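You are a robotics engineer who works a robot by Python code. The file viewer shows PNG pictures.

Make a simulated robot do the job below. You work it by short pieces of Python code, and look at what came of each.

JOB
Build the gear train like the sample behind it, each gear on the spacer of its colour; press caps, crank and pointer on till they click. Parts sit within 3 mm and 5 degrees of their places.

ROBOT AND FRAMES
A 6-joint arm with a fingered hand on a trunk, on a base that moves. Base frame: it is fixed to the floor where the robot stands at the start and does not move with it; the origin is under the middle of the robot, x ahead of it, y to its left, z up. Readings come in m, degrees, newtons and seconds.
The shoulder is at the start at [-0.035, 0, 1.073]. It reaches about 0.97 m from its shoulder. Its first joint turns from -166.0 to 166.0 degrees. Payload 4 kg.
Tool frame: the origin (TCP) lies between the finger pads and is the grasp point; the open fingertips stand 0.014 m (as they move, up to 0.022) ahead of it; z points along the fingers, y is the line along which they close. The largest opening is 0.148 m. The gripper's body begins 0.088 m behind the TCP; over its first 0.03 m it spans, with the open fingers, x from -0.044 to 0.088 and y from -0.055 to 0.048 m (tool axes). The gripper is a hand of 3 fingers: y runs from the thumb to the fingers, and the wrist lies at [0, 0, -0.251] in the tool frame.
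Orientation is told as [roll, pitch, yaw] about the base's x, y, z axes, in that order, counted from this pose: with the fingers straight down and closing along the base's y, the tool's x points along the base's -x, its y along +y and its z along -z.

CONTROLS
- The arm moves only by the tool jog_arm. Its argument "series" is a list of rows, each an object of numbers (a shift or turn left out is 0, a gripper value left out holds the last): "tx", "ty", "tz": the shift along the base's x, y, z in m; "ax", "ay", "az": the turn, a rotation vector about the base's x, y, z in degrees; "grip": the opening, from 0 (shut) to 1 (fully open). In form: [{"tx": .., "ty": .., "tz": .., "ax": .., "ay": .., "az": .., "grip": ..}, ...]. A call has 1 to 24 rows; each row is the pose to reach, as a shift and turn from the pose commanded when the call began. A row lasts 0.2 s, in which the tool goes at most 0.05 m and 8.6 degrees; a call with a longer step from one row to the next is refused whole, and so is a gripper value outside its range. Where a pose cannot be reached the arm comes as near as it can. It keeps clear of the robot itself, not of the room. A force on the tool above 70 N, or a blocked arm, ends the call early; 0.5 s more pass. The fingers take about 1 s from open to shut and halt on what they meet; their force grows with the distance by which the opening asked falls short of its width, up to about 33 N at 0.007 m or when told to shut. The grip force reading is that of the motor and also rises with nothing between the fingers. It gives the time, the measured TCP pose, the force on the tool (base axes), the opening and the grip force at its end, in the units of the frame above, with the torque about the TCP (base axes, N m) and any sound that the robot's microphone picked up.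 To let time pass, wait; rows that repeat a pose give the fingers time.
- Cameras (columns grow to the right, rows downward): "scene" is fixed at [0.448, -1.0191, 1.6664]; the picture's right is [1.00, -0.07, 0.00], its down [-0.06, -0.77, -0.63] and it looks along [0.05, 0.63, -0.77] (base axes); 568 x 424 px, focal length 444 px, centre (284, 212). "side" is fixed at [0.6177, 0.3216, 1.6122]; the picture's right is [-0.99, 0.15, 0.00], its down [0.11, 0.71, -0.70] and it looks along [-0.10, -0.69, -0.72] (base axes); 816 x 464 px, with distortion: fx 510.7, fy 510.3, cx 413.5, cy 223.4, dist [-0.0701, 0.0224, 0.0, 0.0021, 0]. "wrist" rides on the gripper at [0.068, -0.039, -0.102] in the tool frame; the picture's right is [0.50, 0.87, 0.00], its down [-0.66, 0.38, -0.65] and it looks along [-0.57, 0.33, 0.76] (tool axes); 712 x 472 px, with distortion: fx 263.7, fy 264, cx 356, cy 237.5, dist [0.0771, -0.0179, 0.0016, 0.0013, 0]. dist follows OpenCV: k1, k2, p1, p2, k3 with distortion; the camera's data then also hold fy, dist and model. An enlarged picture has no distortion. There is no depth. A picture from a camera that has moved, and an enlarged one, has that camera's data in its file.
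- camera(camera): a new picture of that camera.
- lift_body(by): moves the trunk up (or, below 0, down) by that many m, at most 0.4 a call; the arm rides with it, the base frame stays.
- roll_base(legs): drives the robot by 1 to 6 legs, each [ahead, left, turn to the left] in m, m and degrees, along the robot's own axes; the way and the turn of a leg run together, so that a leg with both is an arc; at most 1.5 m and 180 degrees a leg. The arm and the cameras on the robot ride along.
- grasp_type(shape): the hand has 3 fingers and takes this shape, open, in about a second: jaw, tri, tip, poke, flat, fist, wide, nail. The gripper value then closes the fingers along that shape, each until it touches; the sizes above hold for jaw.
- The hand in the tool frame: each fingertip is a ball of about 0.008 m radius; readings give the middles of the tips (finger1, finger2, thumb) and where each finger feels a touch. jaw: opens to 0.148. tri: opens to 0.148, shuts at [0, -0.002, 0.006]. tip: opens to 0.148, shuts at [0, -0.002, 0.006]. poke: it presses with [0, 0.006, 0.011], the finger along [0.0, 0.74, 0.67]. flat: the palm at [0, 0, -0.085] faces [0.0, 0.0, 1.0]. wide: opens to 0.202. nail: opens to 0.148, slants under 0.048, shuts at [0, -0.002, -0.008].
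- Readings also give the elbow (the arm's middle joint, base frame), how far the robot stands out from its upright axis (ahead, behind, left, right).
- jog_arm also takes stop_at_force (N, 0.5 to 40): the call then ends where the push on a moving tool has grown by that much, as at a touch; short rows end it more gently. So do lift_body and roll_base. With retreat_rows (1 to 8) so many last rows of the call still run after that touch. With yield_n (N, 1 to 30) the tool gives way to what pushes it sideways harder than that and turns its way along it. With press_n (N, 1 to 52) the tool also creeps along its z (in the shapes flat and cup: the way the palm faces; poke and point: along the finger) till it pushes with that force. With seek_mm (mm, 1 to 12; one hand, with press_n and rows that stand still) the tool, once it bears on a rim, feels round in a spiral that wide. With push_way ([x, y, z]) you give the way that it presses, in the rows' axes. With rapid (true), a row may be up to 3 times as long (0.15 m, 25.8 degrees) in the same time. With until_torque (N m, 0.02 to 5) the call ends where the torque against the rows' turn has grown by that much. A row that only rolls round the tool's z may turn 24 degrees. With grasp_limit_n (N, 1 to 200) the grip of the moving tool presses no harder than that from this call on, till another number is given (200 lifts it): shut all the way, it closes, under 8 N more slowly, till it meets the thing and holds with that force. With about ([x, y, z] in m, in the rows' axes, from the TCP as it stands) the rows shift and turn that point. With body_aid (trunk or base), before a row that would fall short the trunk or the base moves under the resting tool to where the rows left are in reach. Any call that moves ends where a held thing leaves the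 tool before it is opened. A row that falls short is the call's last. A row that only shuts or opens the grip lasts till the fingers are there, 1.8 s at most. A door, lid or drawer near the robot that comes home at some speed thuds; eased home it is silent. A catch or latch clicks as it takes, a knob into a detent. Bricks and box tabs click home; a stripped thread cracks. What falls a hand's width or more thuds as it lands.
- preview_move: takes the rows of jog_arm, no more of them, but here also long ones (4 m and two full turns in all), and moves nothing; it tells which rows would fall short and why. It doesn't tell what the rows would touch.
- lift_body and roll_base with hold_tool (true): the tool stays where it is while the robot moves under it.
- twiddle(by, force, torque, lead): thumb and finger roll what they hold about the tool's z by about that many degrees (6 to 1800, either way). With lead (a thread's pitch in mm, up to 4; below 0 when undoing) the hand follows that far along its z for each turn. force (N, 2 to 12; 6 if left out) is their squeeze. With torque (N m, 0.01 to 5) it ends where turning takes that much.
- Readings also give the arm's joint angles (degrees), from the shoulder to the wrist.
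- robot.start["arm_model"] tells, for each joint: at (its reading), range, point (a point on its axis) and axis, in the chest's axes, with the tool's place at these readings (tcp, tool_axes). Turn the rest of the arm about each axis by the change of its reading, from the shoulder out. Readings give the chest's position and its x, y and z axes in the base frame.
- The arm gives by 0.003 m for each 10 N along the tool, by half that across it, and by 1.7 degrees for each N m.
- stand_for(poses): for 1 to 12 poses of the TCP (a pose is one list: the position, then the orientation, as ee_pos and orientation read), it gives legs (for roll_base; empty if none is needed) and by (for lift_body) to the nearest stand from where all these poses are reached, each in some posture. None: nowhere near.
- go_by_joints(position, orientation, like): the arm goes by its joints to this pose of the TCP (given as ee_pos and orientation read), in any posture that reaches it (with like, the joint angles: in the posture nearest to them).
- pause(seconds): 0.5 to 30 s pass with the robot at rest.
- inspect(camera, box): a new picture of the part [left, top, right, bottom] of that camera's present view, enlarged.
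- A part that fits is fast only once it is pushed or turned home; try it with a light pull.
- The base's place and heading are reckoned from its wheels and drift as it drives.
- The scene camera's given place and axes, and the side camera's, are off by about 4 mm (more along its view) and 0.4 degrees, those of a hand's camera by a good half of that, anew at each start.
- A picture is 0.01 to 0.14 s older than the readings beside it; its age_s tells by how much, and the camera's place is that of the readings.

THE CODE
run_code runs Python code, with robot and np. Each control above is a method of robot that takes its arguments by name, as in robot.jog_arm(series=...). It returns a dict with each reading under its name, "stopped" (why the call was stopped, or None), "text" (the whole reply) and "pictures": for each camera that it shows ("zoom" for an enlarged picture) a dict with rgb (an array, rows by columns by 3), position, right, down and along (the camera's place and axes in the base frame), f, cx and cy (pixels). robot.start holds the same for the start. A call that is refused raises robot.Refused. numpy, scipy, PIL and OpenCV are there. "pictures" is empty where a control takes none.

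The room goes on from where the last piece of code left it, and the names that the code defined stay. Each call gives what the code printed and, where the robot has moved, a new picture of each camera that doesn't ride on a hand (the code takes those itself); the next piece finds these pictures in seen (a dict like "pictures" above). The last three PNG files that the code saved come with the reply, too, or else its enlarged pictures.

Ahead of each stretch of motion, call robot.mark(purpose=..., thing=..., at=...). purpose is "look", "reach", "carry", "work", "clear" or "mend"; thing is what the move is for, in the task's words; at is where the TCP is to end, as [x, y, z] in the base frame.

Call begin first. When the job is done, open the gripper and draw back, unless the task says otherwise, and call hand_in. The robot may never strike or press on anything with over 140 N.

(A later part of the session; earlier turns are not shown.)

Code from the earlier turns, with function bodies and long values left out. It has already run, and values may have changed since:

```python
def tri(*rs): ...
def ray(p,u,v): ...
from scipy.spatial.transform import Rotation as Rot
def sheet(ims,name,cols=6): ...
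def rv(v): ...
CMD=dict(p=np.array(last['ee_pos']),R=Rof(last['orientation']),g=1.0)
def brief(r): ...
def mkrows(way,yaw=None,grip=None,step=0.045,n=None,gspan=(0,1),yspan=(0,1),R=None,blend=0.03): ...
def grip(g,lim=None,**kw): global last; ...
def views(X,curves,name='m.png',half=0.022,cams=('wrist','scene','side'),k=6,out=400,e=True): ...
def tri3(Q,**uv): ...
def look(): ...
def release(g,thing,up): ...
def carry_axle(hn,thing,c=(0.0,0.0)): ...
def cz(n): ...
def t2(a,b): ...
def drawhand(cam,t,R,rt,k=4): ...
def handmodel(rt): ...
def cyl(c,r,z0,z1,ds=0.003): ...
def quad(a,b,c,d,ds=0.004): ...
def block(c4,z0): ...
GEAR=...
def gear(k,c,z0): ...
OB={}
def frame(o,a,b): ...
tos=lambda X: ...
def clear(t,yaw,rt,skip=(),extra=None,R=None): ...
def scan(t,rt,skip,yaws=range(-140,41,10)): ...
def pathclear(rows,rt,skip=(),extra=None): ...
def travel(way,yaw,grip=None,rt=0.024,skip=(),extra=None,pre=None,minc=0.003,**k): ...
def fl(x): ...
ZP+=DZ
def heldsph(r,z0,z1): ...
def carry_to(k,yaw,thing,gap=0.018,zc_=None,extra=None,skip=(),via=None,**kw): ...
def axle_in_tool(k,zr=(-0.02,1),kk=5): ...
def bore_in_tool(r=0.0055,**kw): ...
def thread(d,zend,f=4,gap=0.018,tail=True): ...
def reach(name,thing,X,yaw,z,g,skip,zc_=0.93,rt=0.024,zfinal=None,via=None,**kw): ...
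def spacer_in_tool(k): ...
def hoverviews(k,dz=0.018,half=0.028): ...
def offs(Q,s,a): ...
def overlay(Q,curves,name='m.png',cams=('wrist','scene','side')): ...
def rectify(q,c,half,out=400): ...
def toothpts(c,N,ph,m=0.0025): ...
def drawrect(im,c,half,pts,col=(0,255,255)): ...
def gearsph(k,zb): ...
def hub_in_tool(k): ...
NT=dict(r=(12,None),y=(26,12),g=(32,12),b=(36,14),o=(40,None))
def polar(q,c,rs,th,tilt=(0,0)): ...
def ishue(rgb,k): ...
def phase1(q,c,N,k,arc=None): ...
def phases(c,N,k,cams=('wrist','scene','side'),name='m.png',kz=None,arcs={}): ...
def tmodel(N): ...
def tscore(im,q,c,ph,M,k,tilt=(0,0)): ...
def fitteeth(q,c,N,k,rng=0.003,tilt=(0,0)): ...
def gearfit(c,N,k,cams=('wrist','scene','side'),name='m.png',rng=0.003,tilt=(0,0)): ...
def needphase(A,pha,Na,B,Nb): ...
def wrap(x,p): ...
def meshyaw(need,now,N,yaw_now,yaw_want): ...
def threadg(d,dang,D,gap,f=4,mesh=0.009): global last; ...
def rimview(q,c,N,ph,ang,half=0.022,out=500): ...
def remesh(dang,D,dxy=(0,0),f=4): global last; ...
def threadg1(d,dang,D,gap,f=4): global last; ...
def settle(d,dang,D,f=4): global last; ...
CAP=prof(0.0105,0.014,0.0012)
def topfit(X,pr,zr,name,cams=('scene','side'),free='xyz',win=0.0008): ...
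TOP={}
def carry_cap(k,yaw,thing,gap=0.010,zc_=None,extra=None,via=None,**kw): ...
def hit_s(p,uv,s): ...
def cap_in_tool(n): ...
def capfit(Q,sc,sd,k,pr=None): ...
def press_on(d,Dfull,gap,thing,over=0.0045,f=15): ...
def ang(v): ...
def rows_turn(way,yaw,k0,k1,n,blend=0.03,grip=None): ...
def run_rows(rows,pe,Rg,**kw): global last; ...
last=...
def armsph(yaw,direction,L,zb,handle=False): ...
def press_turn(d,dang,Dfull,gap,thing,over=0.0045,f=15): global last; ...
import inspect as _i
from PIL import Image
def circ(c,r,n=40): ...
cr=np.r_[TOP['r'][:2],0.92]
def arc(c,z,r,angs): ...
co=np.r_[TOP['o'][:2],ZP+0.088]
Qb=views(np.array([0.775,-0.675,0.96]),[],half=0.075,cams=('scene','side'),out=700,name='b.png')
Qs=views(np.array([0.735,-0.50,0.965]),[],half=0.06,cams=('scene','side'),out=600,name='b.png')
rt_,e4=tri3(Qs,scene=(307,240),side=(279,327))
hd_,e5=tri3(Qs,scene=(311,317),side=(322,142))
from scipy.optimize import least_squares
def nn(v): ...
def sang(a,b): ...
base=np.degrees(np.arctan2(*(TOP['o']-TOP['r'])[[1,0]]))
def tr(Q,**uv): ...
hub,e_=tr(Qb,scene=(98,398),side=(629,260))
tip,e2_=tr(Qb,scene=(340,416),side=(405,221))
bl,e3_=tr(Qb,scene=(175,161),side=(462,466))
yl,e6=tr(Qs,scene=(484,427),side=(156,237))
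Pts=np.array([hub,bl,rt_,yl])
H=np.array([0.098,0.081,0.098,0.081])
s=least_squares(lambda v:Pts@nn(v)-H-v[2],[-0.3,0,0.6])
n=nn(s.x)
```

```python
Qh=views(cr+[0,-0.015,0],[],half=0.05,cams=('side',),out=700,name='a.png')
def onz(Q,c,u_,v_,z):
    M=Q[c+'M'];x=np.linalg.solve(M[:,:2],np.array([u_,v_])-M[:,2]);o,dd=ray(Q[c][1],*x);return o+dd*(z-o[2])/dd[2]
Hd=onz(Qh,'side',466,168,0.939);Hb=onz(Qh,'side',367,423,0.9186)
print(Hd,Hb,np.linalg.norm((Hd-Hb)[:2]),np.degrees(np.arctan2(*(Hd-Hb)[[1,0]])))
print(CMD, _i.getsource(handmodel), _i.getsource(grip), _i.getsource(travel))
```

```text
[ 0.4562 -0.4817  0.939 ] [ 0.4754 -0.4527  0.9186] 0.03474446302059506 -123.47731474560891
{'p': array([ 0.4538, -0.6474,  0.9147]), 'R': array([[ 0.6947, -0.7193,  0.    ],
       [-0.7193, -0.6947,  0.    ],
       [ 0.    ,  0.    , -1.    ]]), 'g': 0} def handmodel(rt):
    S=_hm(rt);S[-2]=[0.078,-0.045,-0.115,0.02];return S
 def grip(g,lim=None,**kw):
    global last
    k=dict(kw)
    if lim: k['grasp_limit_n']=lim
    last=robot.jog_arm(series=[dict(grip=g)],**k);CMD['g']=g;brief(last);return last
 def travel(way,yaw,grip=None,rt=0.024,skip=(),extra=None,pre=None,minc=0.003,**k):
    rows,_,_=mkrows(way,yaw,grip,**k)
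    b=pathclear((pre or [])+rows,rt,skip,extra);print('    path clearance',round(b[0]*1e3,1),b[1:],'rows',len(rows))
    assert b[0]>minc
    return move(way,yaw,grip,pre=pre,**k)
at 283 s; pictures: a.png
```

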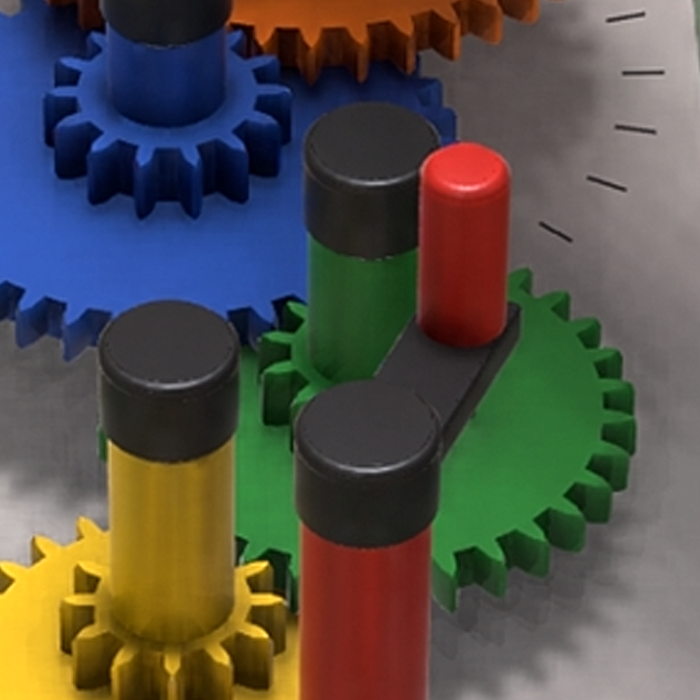

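```python
def cyl(c,r,z0,z1):
    return np.array([[c[0]+rr*np.cos(t),c[1]+rr*np.sin(t),z] for z in np.arange(z0,z1+1e-6,0.002) for rr in ((r,) if z<z1-0.0021 else (r,r/2,0)) for t in np.arange(0,6.28,0.4)])
uh=(Hd-Hb)[:2]/np.linalg.norm((Hd-Hb)[:2])
OB.pop('handle',None)
OB['crank_on']=np.r_[cyl(TOP['r'],0.0105,0.9046,0.9186),cyl(Hd,0.0065,0.911,0.939),np.array([[*(Hb[:2]+uh*s+np.array([-uh[1],uh[0]])*w_),0.912] for s in np.arange(0,0.043,0.003) for w_ in(-0.007,0,0.007)])]
un=np.array([np.cos(np.radians(-11)),np.sin(np.radians(-11))])
OB['ptr_on']=np.r_[cyl(TOP['o'],0.0105,0.9043,0.9183),np.array([[*(TOP['o'][:2]+un*s),0.911] for s in np.arange(0.01,0.048,0.003)])]
ERR=np.array([-0.001,-0.0025,-0.001])
f2=(CMD['R']@np.array([-0.0213,0.0122,0.0059]));print(f2)
th=np.array([-uh[1],uh[0]])
T1=np.r_[Hd[:2]-th*0.0200-f2[:2],0.939]-ERR;print(T1)
p0=CMD['p'].copy()
way=[np.r_[p0[:2],0.968],np.r_[T1[:2],0.975],T1]
CMD['g']=0.22
rows,pe,Rg=mkrows(way,None,None,step=0.03,blend=0.018)
print(len(rows),pathclear(rows,0.0245,('ptr_on','g_o')),pathclear(rows[2:],0.0245,('g_o',)),robot.preview_move(series=rows)['text'][:200])
print([(round(r['tx'],4),round(r['ty'],4),round(r['tz'],4)) for r in rows])
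```

```text
[-0.0236  0.0068 -0.0059]
[ 0.4641 -0.475   0.94  ]
11 (np.float64(0.0046447570546113235), 'crank_on', 10) (np.float64(0.0011457573165278984), 'ptr_on', 0) every row is in reach
fingertips at the last pose, as now bent (base frame): [[0.466, -0.492, 0.934], [0.447, -0.473, 0.934], [0.472, -0.468, 0.935]]
[(0.0, 0.0, 0.0111), (0.0, 0.0, 0.0334), (0.0009, 0.0144, 0.0537), (0.0025, 0.0421, 0.0551), (0.0042, 0.0698, 0.0562), (0.0059, 0.0976, 0.0573), (0.0075, 0.1253, 0.0584), (0.0092, 0.1531, 0.0596), (0.0103, 0.1719, 0.0491), (0.0103, 0.1724, 0.0333), (0.0103, 0.1724, 0.0253)]
at 283 s; pictures: scene, side
```

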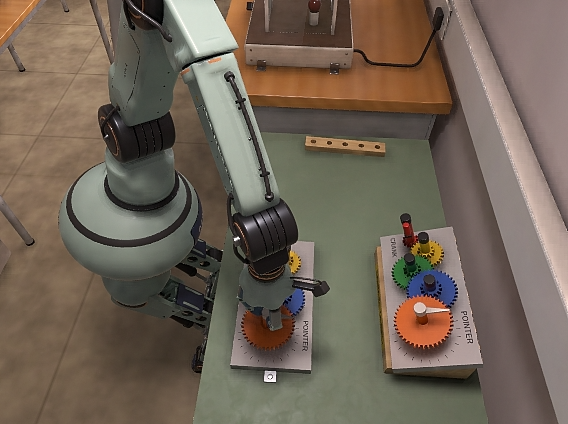

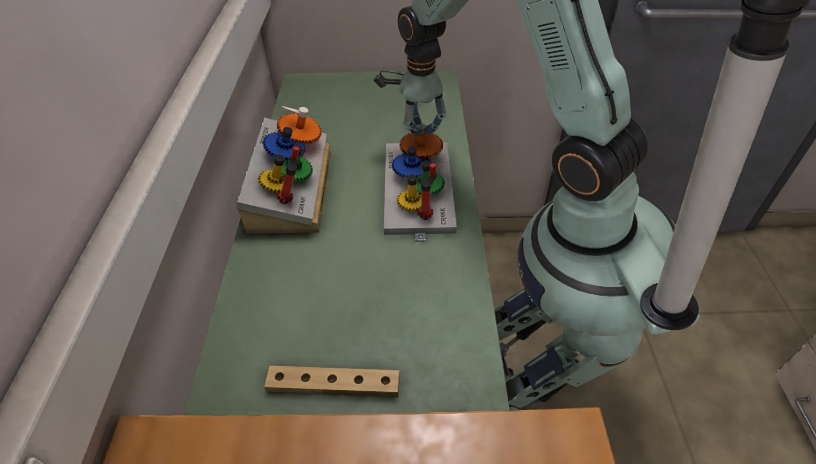

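```python
release(0.22,"pointer",0.05)
r1=[dict(tz=0.006),dict(tz=0.018),dict(tz=0.034)]
last=robot.jog_arm(series=r1) if False else last
robot.mark(purpose="reach",thing="crank handle",at=fl(T1))
way=[np.r_[p0[:2],0.968],np.r_[T1[:2],0.978],T1]
rows,pe,Rg=mkrows(way,None,None,step=0.026,blend=0.016)
run_rows(rows,pe,Rg)
tt=look()
tips=tt+np.array(last['fingertips'])@CMD['R'].T;print(tips)
Qh=views(np.r_[Hd[:2],0.932],[circ(Hd,0.0065,20)]+[circ(x,0.008,20) for x in tips],half=0.04,out=500,name='a.png')
```

```text
{'clock': 284.6, 'ee_pos': [0.4513, -0.6491, 0.9184], 'orientation': [-0.1, 0.3, 133.7], 'contact_force': [-1.1, 0.5, 0.5], 'torque': [0.0, 0.02, 0.0], 'width': 0.0309, 'gripper_force': 0.0, 'stopped': None}
    mean force: [0.12, -0.18, 0.76] | fingertips: [[0.0208, 0.0124, 0.0058], [-0.0207, 0.0116, 0.0057], [0.0, -0.0235, 0.0062]] | joint angles: [56.5, 15.8, 0.0, 118.5, 12.5, 40.8, 70.3] | joints allow a turn about the tool's z of: [100.0, -240.0]
{'clock': 287.4, 'ee_pos': [0.4617, -0.4763, 0.9407], 'orientation': [-0.1, 0.3, 133.7], 'contact_force': [-0.3, -0.2, 0.1], 'torque': [0.03, -0.02, 0.0], 'width': 0.0316, 'gripper_force': 0.0, 'stopped': None}
    fingertips: [[0.0208, 0.0124, 0.0058], [-0.0207, 0.0116, 0.0057], [-0.0007, -0.0257, 0.0066]] | joint angles: [36.3, -3.2, 0.0, 138.0, 9.3, 37.5, 92.7] | joints allow a turn about the tool's z of: [80.0, -260.0]
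    tcp(cam) [ 0.4612 -0.4774  0.9401] err mm [-2.9141 -2.3581  0.112 ]
[[ 0.4667 -0.501   0.9343]
 [ 0.4385 -0.4705  0.9344]
 [ 0.4792 -0.459   0.9335]]
at 287 s; pictures: scene, side, a.png
```

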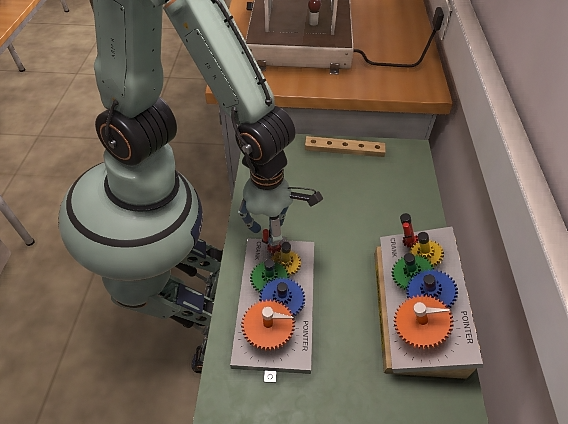

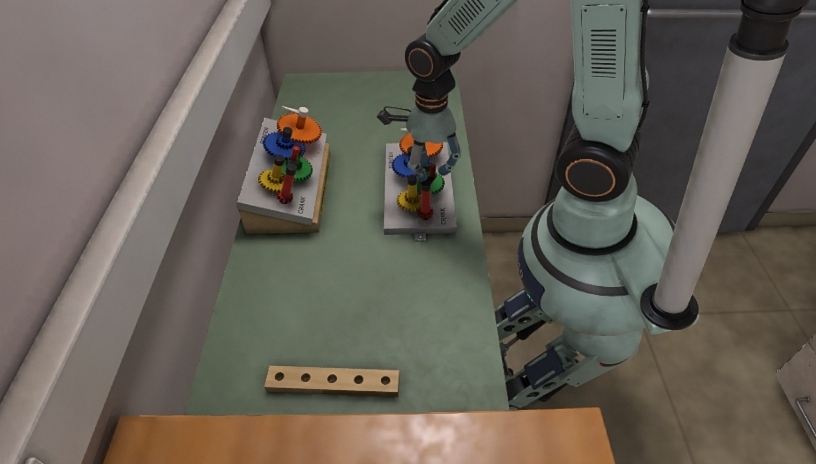

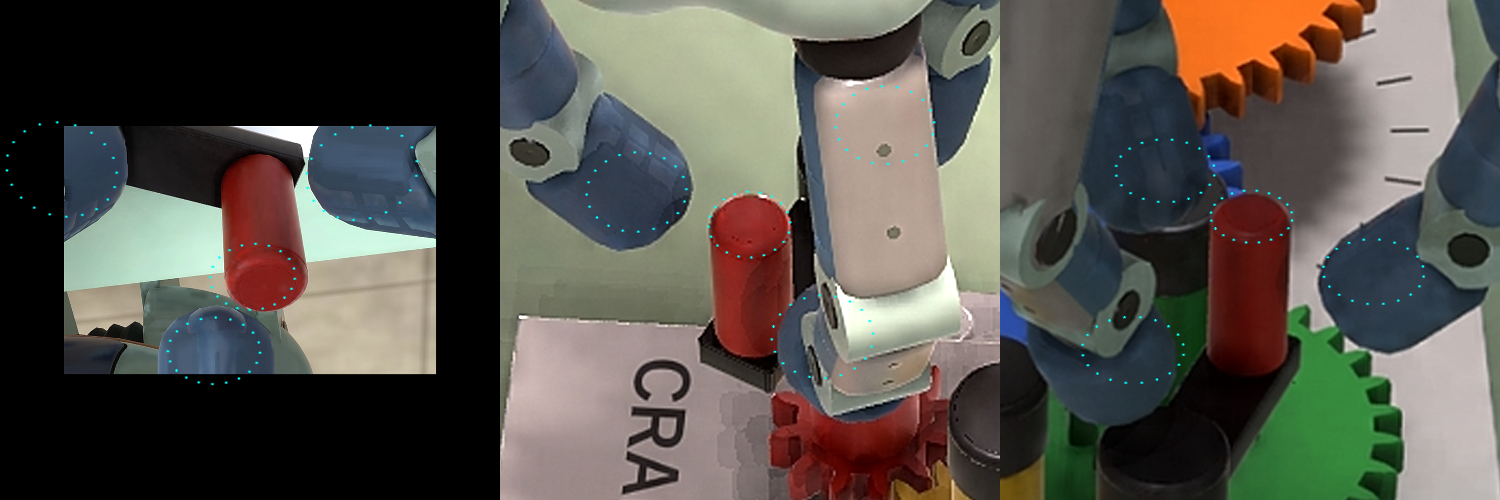

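```python
F2=tips[1,:2];C0=np.array([0.4754,-0.4525])
def fpos(a): 
    a=np.radians(a);return C0+0.0347*np.array([np.cos(a),np.sin(a)])-0.0146*np.array([-np.sin(a),np.cos(a)])
angs=[-128,-123.5,-119,-114,-109,-105,-102,-100.3,-99.5]
rows=[dict(tx=float((fpos(a_)-F2)[0]),ty=float((fpos(a_)-F2)[1])) for a_ in angs]
print(rows)
robot.mark(purpose="mend",thing="crank",at=fl(CMD['p']+[rows[-1]['tx'],rows[-1]['ty'],0]))
last=robot.jog_arm(series=rows,stop_at_force=5);brief(last)
if not last['stopped']: CMD['p']=CMD['p']+[rows[-1]['tx'],rows[-1]['ty'],0]
tt=look()
Ht=np.r_[C0+0.0347*np.array([np.cos(np.radians(-98.7)),np.sin(np.radians(-98.7))]),0.939]
tips=tt+np.array(last['fingertips'])@CMD['R'].T;print(tips)
Qh=views(np.r_[Ht[:2],0.928],[circ(Ht,0.0063,20),circ(Ht-[0,0,0.027],0.0063,20),circ(tips[1],0.008,20)],half=0.04,out=500,name='a.png')
```

```text
[{'tx': 0.004050985569564791, 'ty': -0.000310551908419443}, {'tx': 0.005592449373514219, 'ty': -0.002832794338195499}, {'tx': 0.007327054219240181, 'ty': -0.0052263196801612954}, {'tx': 0.009467870569711045, 'ty': -0.007716908689312407}, {'tx': 0.011817609602609913, 'ty': -0.010011435816242586}, {'tx': 0.013835857837145416, 'ty': -0.011694104411754613}, {'tx': 0.015423905123933435, 'ty': -0.012861447357544575}, {'tx': 0.016350237347656227, 'ty': -0.01348553477361597}, {'tx': 0.01679247406021417, 'ty': -0.013769651625796853}]
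{'clock': 289.5, 'ee_pos': [0.4795, -0.4904, 0.9394], 'orientation': [-0.1, 0.2, 133.8], 'contact_force': [-0.9, -0.2, -0.7], 'torque': [0.02, 0.0, 0.03], 'width': 0.0316, 'gripper_force': 0.1, 'stopped': None}
    fingertips: [[0.0208, 0.0124, 0.0058], [-0.0207, 0.0116, 0.0057], [-0.0007, -0.0257, 0.0066]] | joint angles: [36.5, -0.4, 0.0, 134.4, 9.2, 38.3, 92.7] | joints allow a turn about the tool's z of: [80.0, -260.0]
    tcp(cam) [ 0.4784 -0.4918  0.9405] err mm [-2.5602 -2.9894  0.513 ]
[[ 0.4839 -0.5154  0.9347]
 [ 0.4556 -0.4849  0.9348]
 [ 0.4964 -0.4734  0.9339]]
at 290 s; pictures: scene, side, a.png
```

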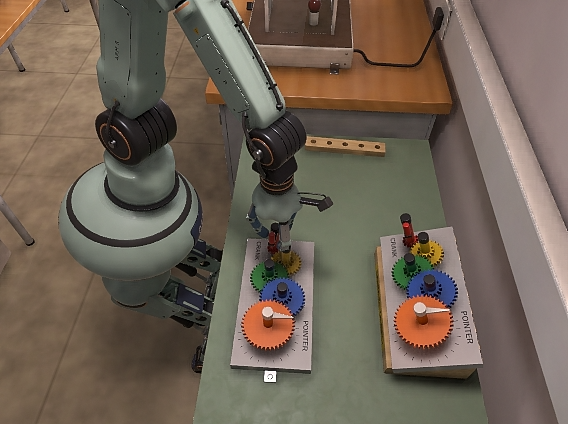

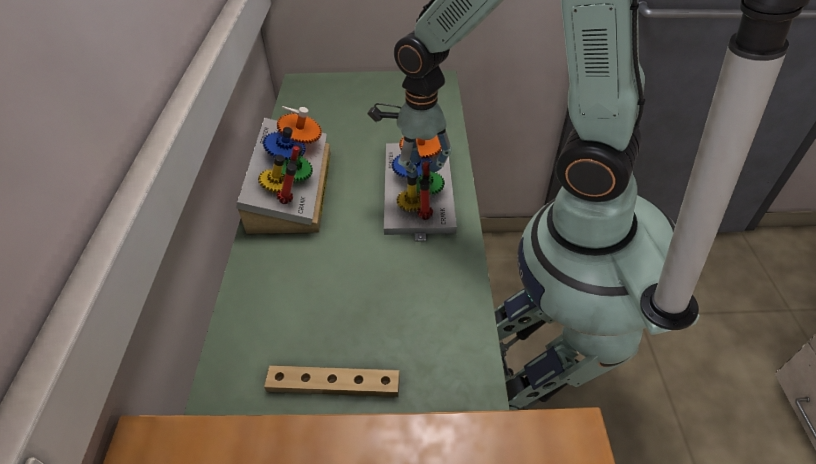

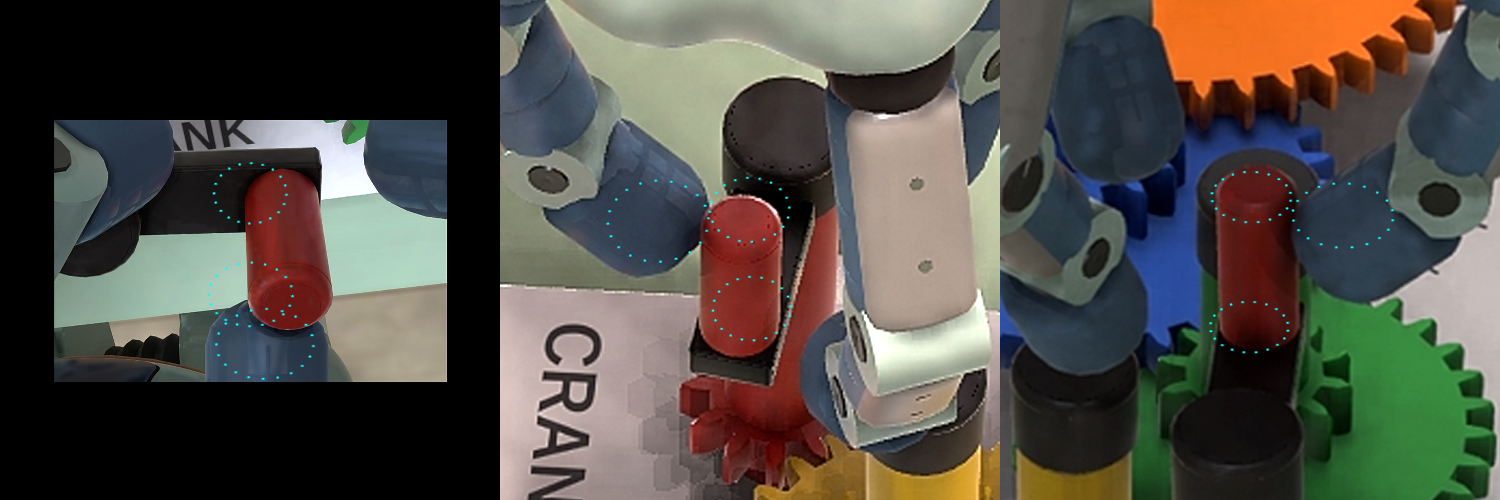

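```python
h1,e1_=tr(Qh,scene=(243,227),side=(257,190));b1,e2_=tr(Qh,scene=(281,124),side=(238,426))
print(h1,e1_[0],b1,e2_[0],np.linalg.norm((h1-b1)[:2]),np.degrees(np.arctan2(*(h1-b1)[[1,0]])),np.degrees(np.arctan2(*(h1[:2]-C0)[[1,0]])))
Qk=views(np.r_[C0+[0,-0.015],0.90],[circ(np.r_[TOP['r'][:2],ZP+0.097],0.0105),circ(np.r_[TOP['r'][:2],ZP+0.084],0.0105),circ(np.r_[TOP['r'][:2],ZP+0.04],0.009)],half=0.07,out=700,cams=('scene','side'),name='b.png')
print(robot.pause.__doc__ if False else '')
```

```text
[ 0.4688 -0.4895  0.938 ] 0.00015652492347837416 [ 0.4772 -0.4552  0.9191] 0.0002775058697075458 0.035278402114365906 -103.74313437222062 -100.0858870155501
at 290 s; pictures: b.png
```

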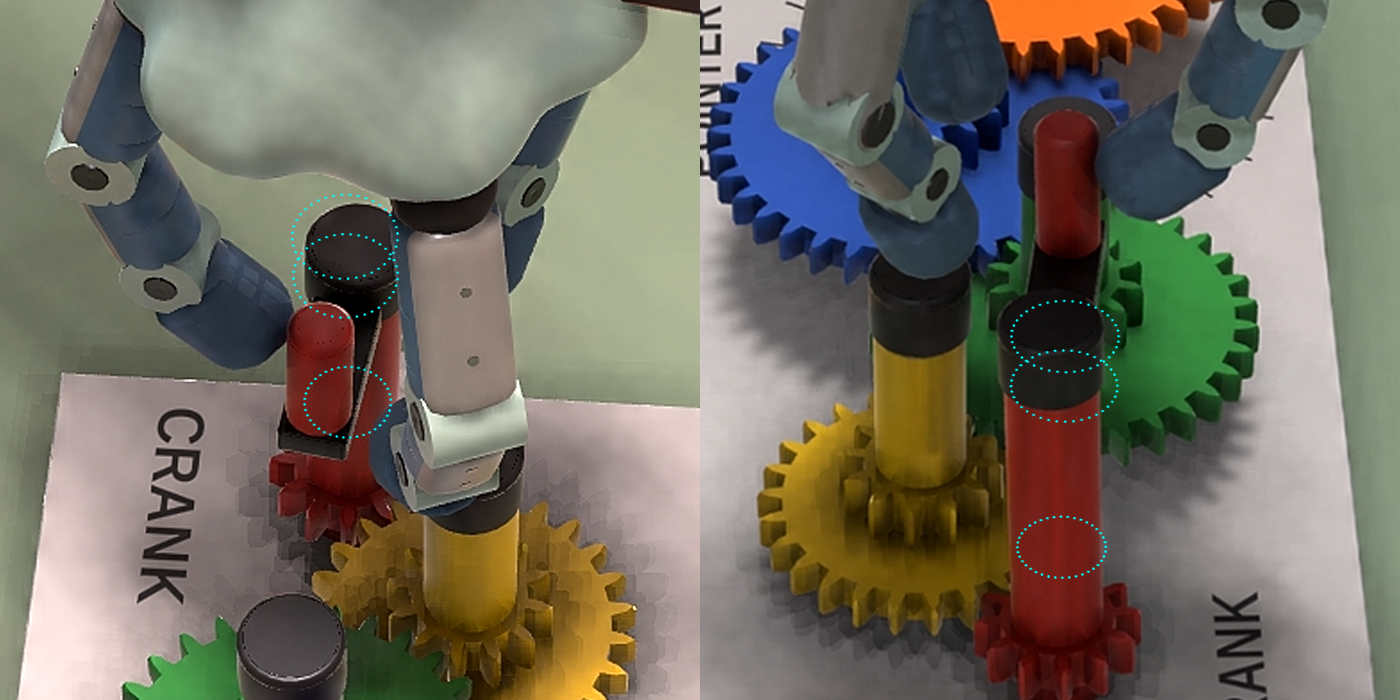

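```python
robot.mark(purpose="clear",thing="crank",at=fl(CMD['p']+[-0.007,0.001,0]))
rows=[dict(tx=-0.002,ty=0.0004),dict(tx=-0.0045,ty=0.0009),dict(tx=-0.007,ty=0.0014)]
last=robot.jog_arm(series=rows);brief(last);CMD['p']=CMD['p']+[-0.007,0.0014,0]
tt=look()
Qk=views(np.r_[C0+[0,-0.015],0.90],[circ(np.r_[TOP['r'][:2],ZP+0.097],0.0105),circ(np.r_[TOP['r'][:2],ZP+0.084],0.0105),circ(Ht,0.0063,20)],half=0.07,out=700,cams=('scene','side'),name='b.png')
```

```text
{'clock': 290.4, 'ee_pos': [0.4726, -0.4883, 0.9401], 'orientation': [-0.1, 0.3, 133.7], 'contact_force': [-0.2, 0.1, 0.3], 'torque': [-0.04, 0.03, -0.03], 'width': 0.0316, 'gripper_force': 0.0, 'stopped': None}
    fingertips: [[0.0208, 0.0124, 0.0058], [-0.0207, 0.0116, 0.0057], [-0.0007, -0.0257, 0.0066]] | joint angles: [37.1, -1.2, 0.0, 135.6, 9.5, 38.0, 91.9] | joints allow a turn about the tool's z of: [80.0, -260.0]
    tcp(cam) [ 0.4723 -0.4891  0.9394] err mm [-1.6336 -1.7566 -0.6307]
at 290 s; pictures: scene, side, b.png
```

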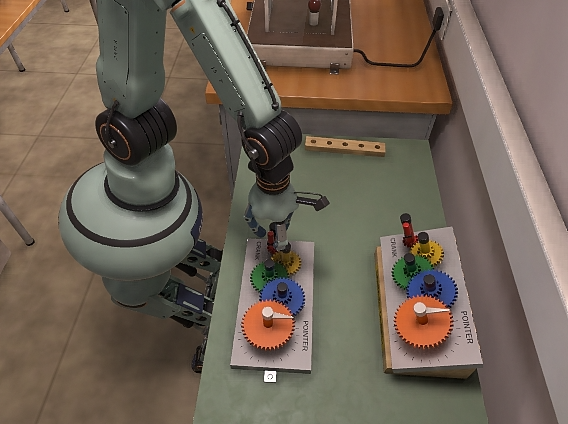

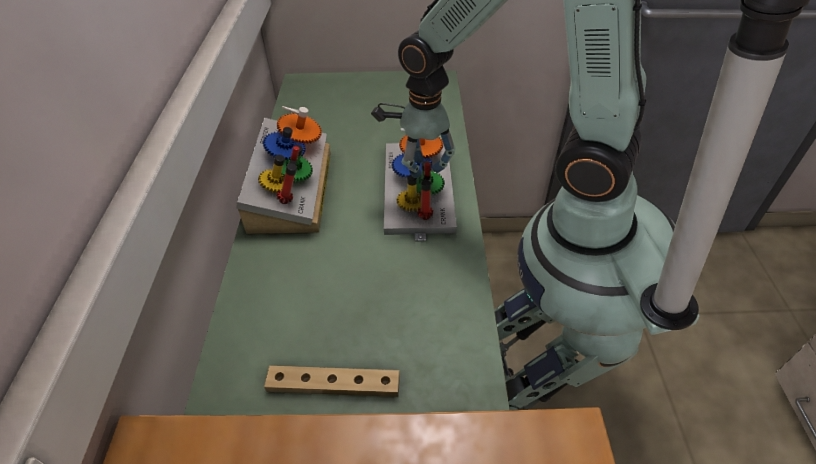

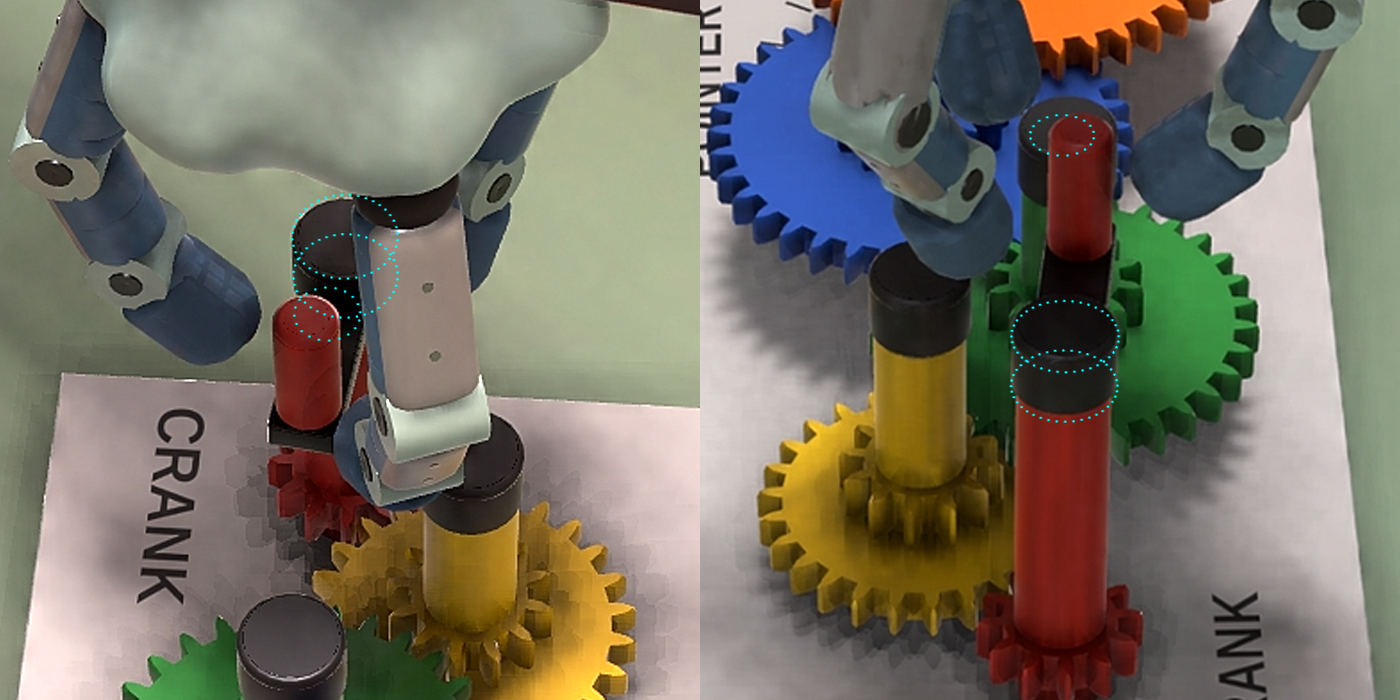

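```python
h1,e1_=tr(Qk,scene=(307,322),side=(381,134));print(h1,e1_[0],np.degrees(np.arctan2(*(h1[:2]-C0)[[1,0]])))
Qh=views(cr+[0,-0.015,0],[],half=0.05,cams=('side',),out=700,name='a.png')
print(NT, GEAR)
```

```text
[ 0.4662 -0.4877  0.9379] 9.853772253040346e-05 -104.6837195192604
{'r': (12, None), 'y': (26, 12), 'g': (32, 12), 'b': (36, 14), 'o': (40, None)} {'r': (0.0175, None, 0.072), 'y': (0.035, 0.0175, 0.054), 'g': (0.0425, 0.0175, 0.044), 'b': (0.0475, 0.02, 0.034), 'o': (0.0525, None, 0.042)}
at 290 s; pictures: a.png
```

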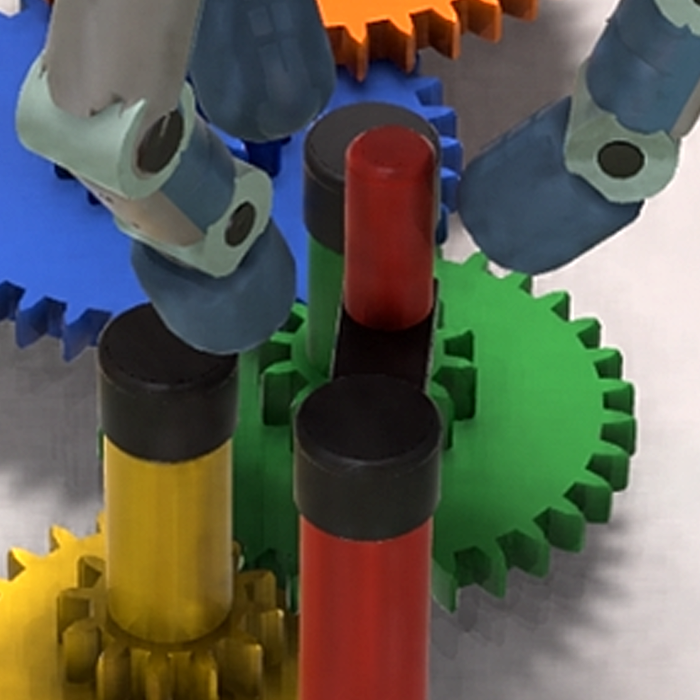

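```python
tg=np.array([0.985,-0.17])
ss=[0.003,0.006,0.008,0.0098,0.0109,0.0109]
robot.mark(purpose="mend",thing="crank",at=fl(CMD['p']+np.r_[tg*ss[-1],0]))
last=robot.jog_arm(series=[dict(tx=float(tg[0]*s),ty=float(tg[1]*s)) for s in ss[:-1]],stop_at_force=4);brief(last)
assert not last['stopped']
CMD['p']=CMD['p']+np.r_[tg*ss[-1],0]
robot.mark(purpose="clear",thing="crank",at=fl(CMD['p']+np.r_[-tg*0.008,0]))
last=robot.jog_arm(series=[dict(tx=float(-tg[0]*s),ty=float(-tg[1]*s)) for s in (0.002,0.005,0.008)]);brief(last)
CMD['p']=CMD['p']-np.r_[tg*0.008,0]
tt=look()
Qk=views(np.r_[C0+[0,-0.015],0.90],[circ(np.r_[TOP['r'][:2],ZP+0.097],0.0105),circ(np.r_[TOP['r'][:2],ZP+0.084],0.0105),circ(Ht,0.0063,20)],half=0.07,out=700,cams=('scene','side'),name='b.png')
```

```text
{'clock': 291.8, 'ee_pos': [0.4828, -0.4906, 0.9393], 'orientation': [-0.1, 0.2, 133.8], 'contact_force': [-0.3, -0.6, 0.8], 'torque': [0.0, 0.01, -0.03], 'width': 0.0316, 'gripper_force': 0.0, 'stopped': None}
    fingertips: [[0.0208, 0.0124, 0.0058], [-0.0221, 0.0119, 0.0061], [-0.0007, -0.0257, 0.0066]] | joint angles: [36.1, 0.0, 0.0, 133.9, 9.1, 38.4, 93.1] | joints allow a turn about the tool's z of: [80.0, -260.0]
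{'clock': 292.8, 'ee_pos': [0.4769, -0.4895, 0.9386], 'orientation': [-0.1, 0.3, 133.7], 'contact_force': [-0.5, -0.7, 0.5], 'torque': [0.03, 0.02, 0.0], 'width': 0.0316, 'gripper_force': 0.0, 'stopped': None}
    fingertips: [[0.0208, 0.0124, 0.0058], [-0.0221, 0.0119, 0.0061], [-0.0007, -0.0257, 0.0066]] | joint angles: [36.9, -0.8, 0.0, 135.0, 9.4, 38.1, 92.1] | joints allow a turn about the tool's z of: [80.0, -260.0]
    tcp(cam) [ 0.4756 -0.4902  0.9394] err mm [-1.1623 -2.3613 -0.6   ]
at 293 s; pictures: scene, side, b.png
```

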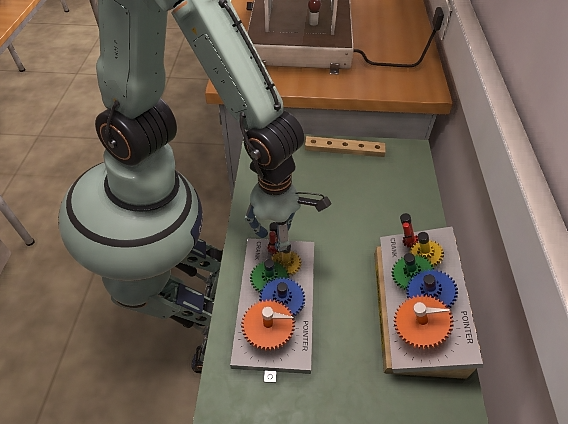

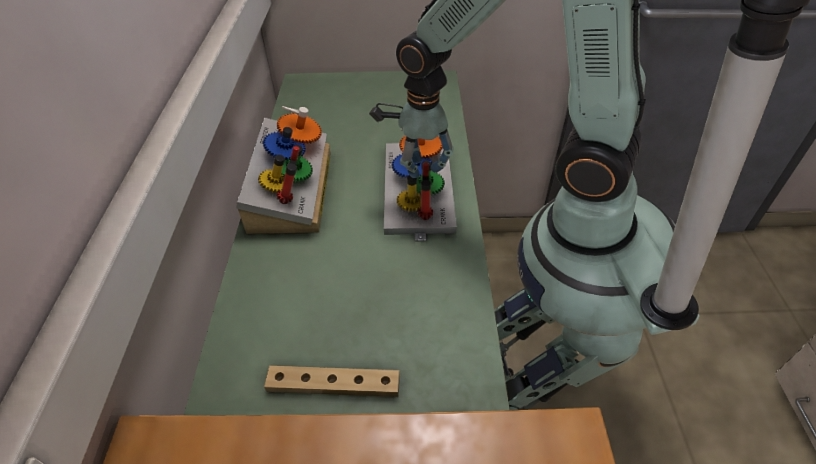

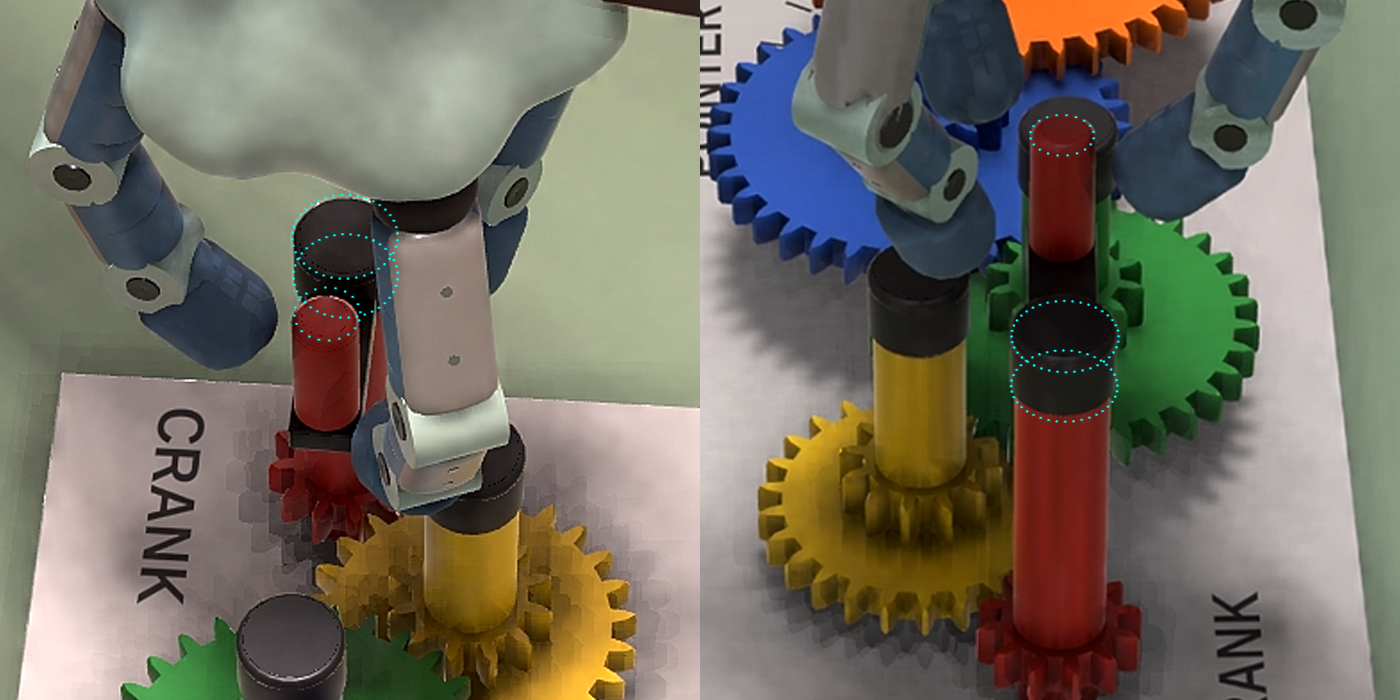

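```python
robot.mark(purpose="clear",thing="gear train",at=fl(CMD['p']+[-0.002,0,0.17]))
zs=[0.006,0.018,0.036,0.062,0.092,0.122,0.147,0.163,0.17]
gs=[0.22,0.22,0.22,0.3,0.45,0.6,0.75,0.9,1.0]
rows=[dict(tx=-0.002,tz=z,grip=g) for z,g in zip(zs,gs)]
run_rows(rows,CMD['p']+[-0.002,0,0.17],CMD['R']);CMD['g']=1.0
look()
IMS=[]
for k_,H_ in (('y',0.081),('g',0.081),('b',0.081),('r',0.098),('o',0.098)):
    Y=topfit(np.r_[TOP[k_][:2],ZP+H_],CAP,(-0.008,1),k_);print('   top above plate mm',round((Y[2]-ZP)*1e3,1))
sheet(IMS,'tops.png',4)
Qm=views(np.array([0.47,-0.56,0.87]),[],half=0.16,out=750,cams=('scene','side'),name='mine.png',e=False)
Qs=views(np.array([0.765,-0.59,0.92]),[],half=0.16,out=750,cams=('scene','side'),name='sample.png',e=False)
```

```text
{'clock': 295.0, 'ee_pos': [0.474, -0.4896, 1.1096], 'orientation': [-0.1, 0.3, 133.8], 'contact_force': [0.4, 0.4, -0.6], 'torque': [0.05, 0.01, -0.03], 'width': 0.1393, 'gripper_force': 0.0, 'stopped': None}
    fingertips: [[0.0704, 0.0406, 0.0059], [-0.0713, 0.0412, 0.0057], [-0.0007, -0.0796, 0.0069]] | joint angles: [40.6, -15.3, 0.0, 118.6, 6.7, 69.1, 93.5] | joints allow a turn about the tool's z of: [70.0, -260.0]
    tcp(cam) [ 0.4741 -0.4906  1.1094] err mm [-0.6413 -2.7285 -0.6039]
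y [ 0.4977 -0.4944  0.9011] d mm [ 0.2508 -0.1071 -0.2392] tilt [0. 0.] res 0.068
   top above plate mm 80.8
g [ 0.4598 -0.5351  0.9011] d mm [-0.3076 -0.9226 -0.1538] tilt [0. 0.] res 0.066
   top above plate mm 80.8
b [ 0.4828 -0.5909  0.9012] d mm [-0.2082 -0.2192 -0.0574] tilt [0. 0.] res 0.044
   top above plate mm 80.9
r [ 0.4754 -0.4534  0.9186] d mm [ 0.0623 -1.3973  0.3441] tilt [0. 0.] res 0.061
   top above plate mm 98.3
o [ 0.4513 -0.6509  0.9189] d mm [0.003  0.475  0.5605] tilt [0. 0.] res 0.051
   top above plate mm 98.6
at 295 s; pictures: scene, side, tops.png, mine.png, sample.png
```

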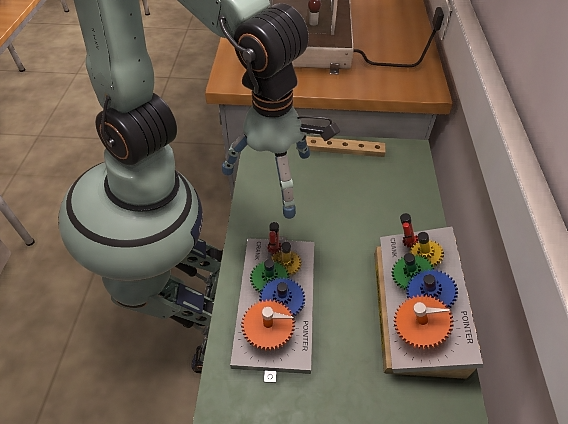

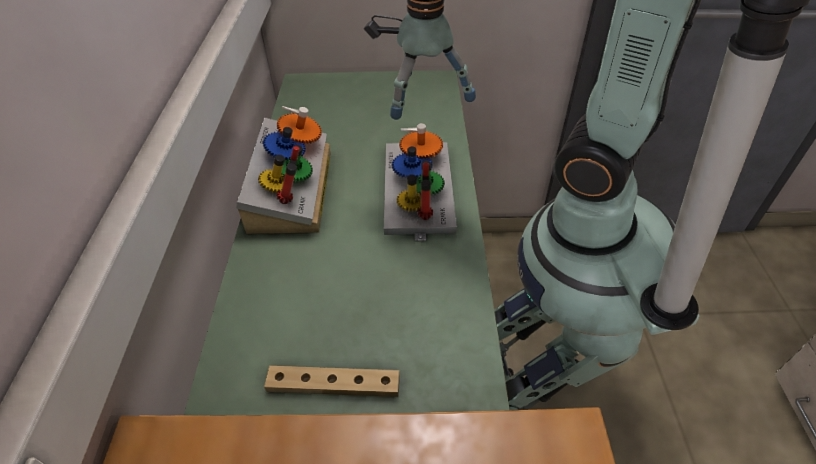

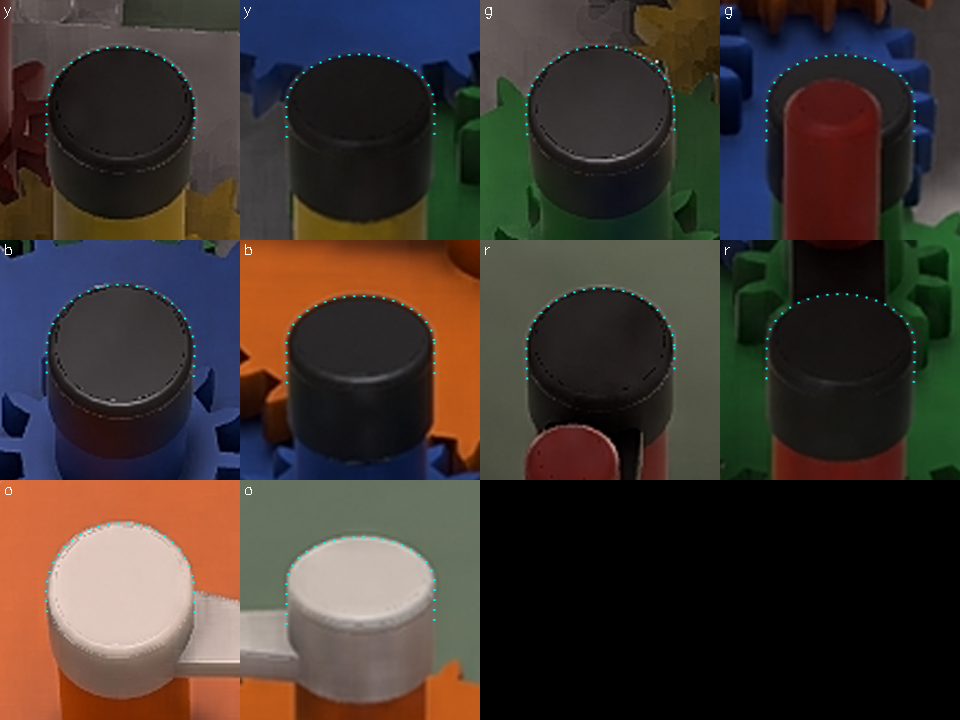

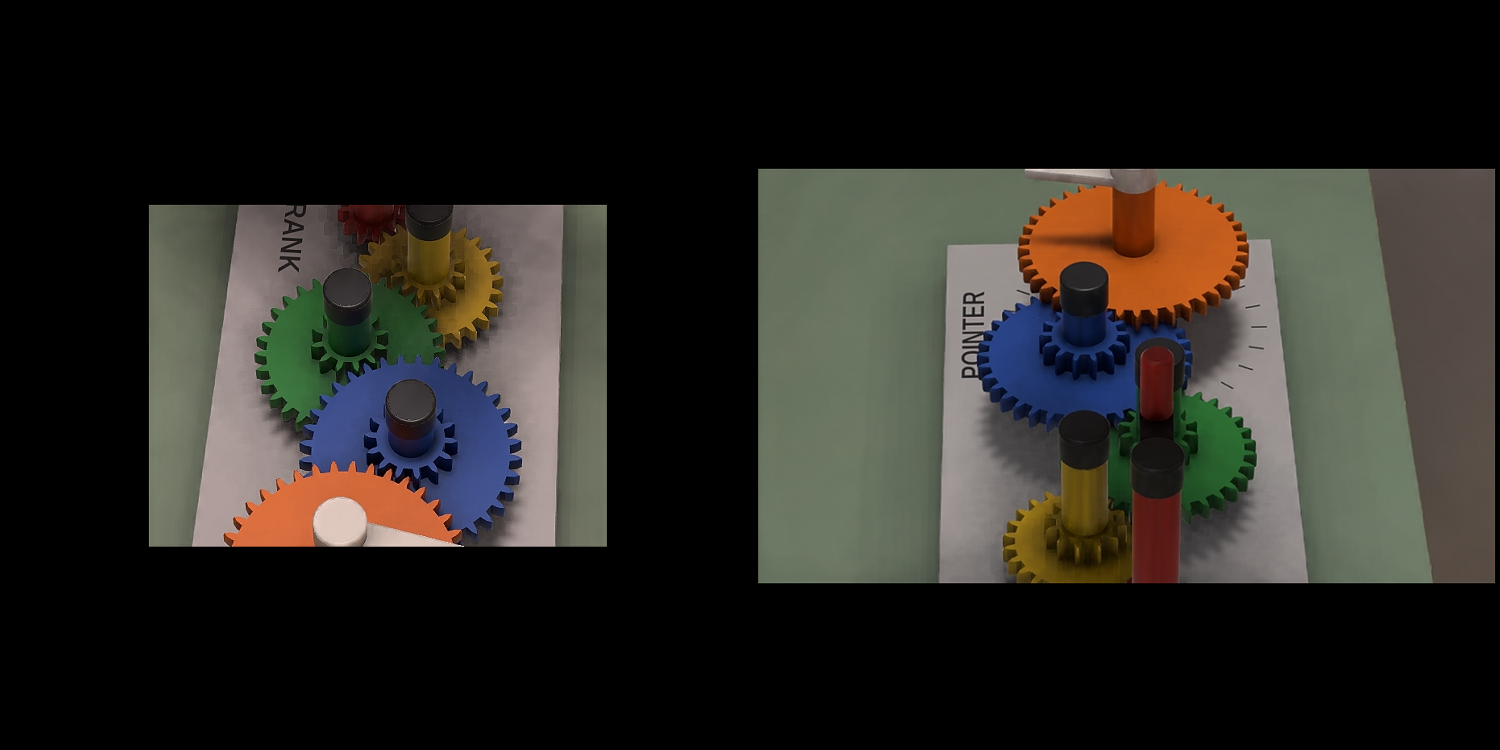

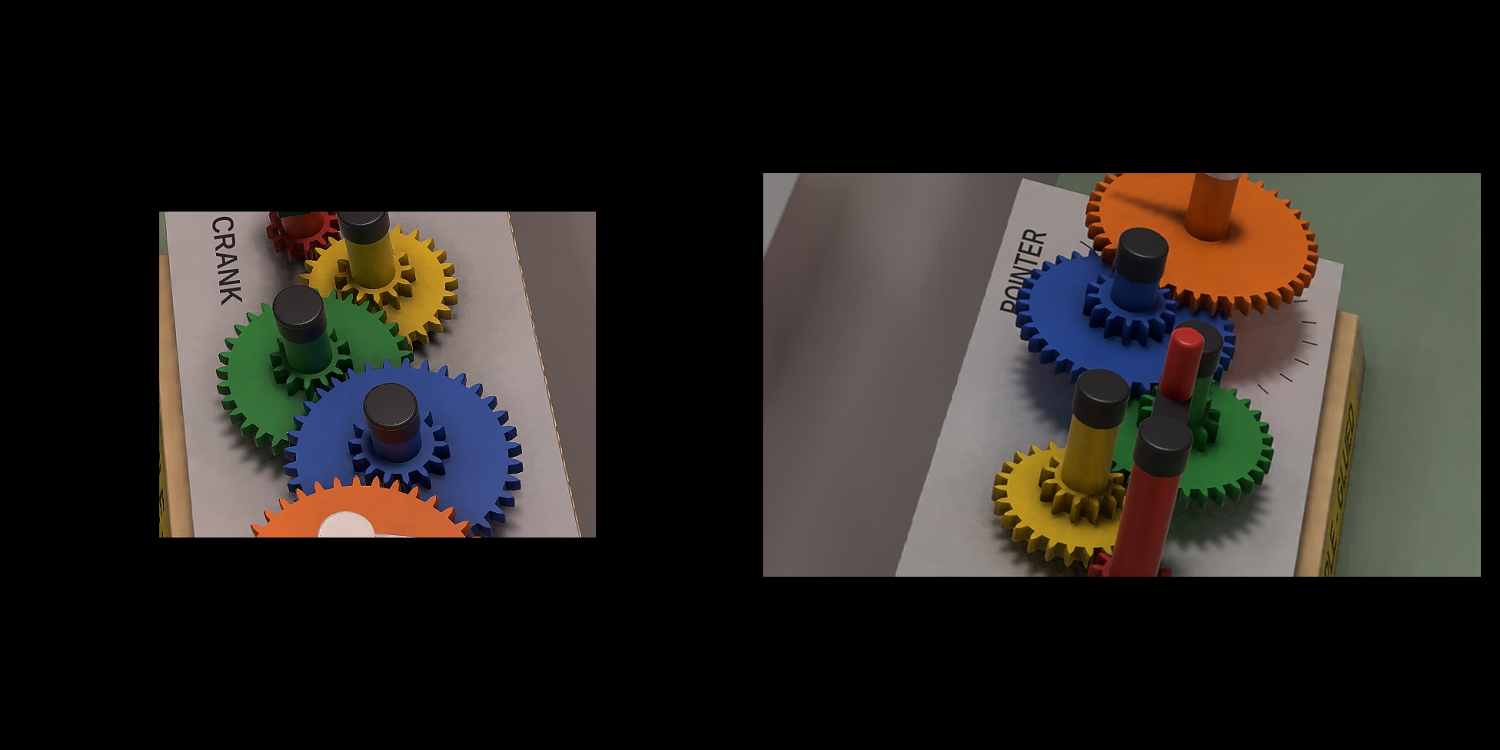

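```python
mine={};IMS=[]
for k_,H_ in (('y',0.081),('g',0.081),('b',0.081),('r',0.098),('o',0.098)):
    mine[k_]=topfit(np.r_[TOP[k_][:2],ZP+H_],CAP,(-0.008,1),k_)
A_=np.array([mine[k_] for k_ in 'obry']);B_=np.array([hub,bl,rt_,yl])
Rr,_=Rot.align_vectors(A_-A_.mean(0),B_-B_.mean(0));f_=lambda X:Rr.apply(X-B_.mean(0))+A_.mean(0)
print('residual mm',(A_-f_(B_))*1e3)
print('sample handle top / needle tip in my frame',f_(hd_),f_(tip))
Q1=views(f_(hd_),[circ(f_(hd_),0.0063,20)],half=0.025,out=400,cams=('scene','side'),name='a.png')
tp=f_(tip);rad=np.linalg.norm((tp-mine['o'])[:2]);a0=np.degrees(np.arctan2(*(tp-mine['o'])[[1,0]]))
Q2=views((tp+mine['o'])/2,[arc(mine['o'],tp[2],rad,[a0-5,a0,a0+5])],half=0.04,out=600,cams=('scene','side'),name='b.png')
z1=robot.inspect(camera='scene',box=[200,200,500,400])['pictures']['zoom']['rgb'];Image.fromarray(z1).resize((z1.shape[1]*2,z1.shape[0]*2),Image.LANCZOS).save('c.png')
```

```text
y [ 0.4977 -0.4944  0.9011] d mm [ 0.2455 -0.1082 -0.2365] tilt [0. 0.] res 0.066
g [ 0.4598 -0.5351  0.9011] d mm [-0.3041 -0.9159 -0.1551] tilt [0. 0.] res 0.057
b [ 0.4828 -0.5909  0.9012] d mm [-0.2084 -0.2188 -0.0558] tilt [0. 0.] res 0.044
r [ 0.4755 -0.4534  0.9186] d mm [ 0.0674 -1.3855  0.3356] tilt [0. 0.] res 0.062
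o [ 0.4513 -0.6509  0.9189] d mm [0.0021 0.4729 0.5613] tilt [0. 0.] res 0.051
residual mm [[-0.0383  0.2461  0.2278]
 [-0.0248  0.3911 -0.3074]
 [-0.1244 -0.9215 -0.1402]
 [ 0.1875  0.2843  0.2198]]
sample handle top / needle tip in my frame [ 0.4708 -0.4865  0.9392] [ 0.4973 -0.6623  0.9096]
at 295 s; pictures: a.png, b.png, c.png
```

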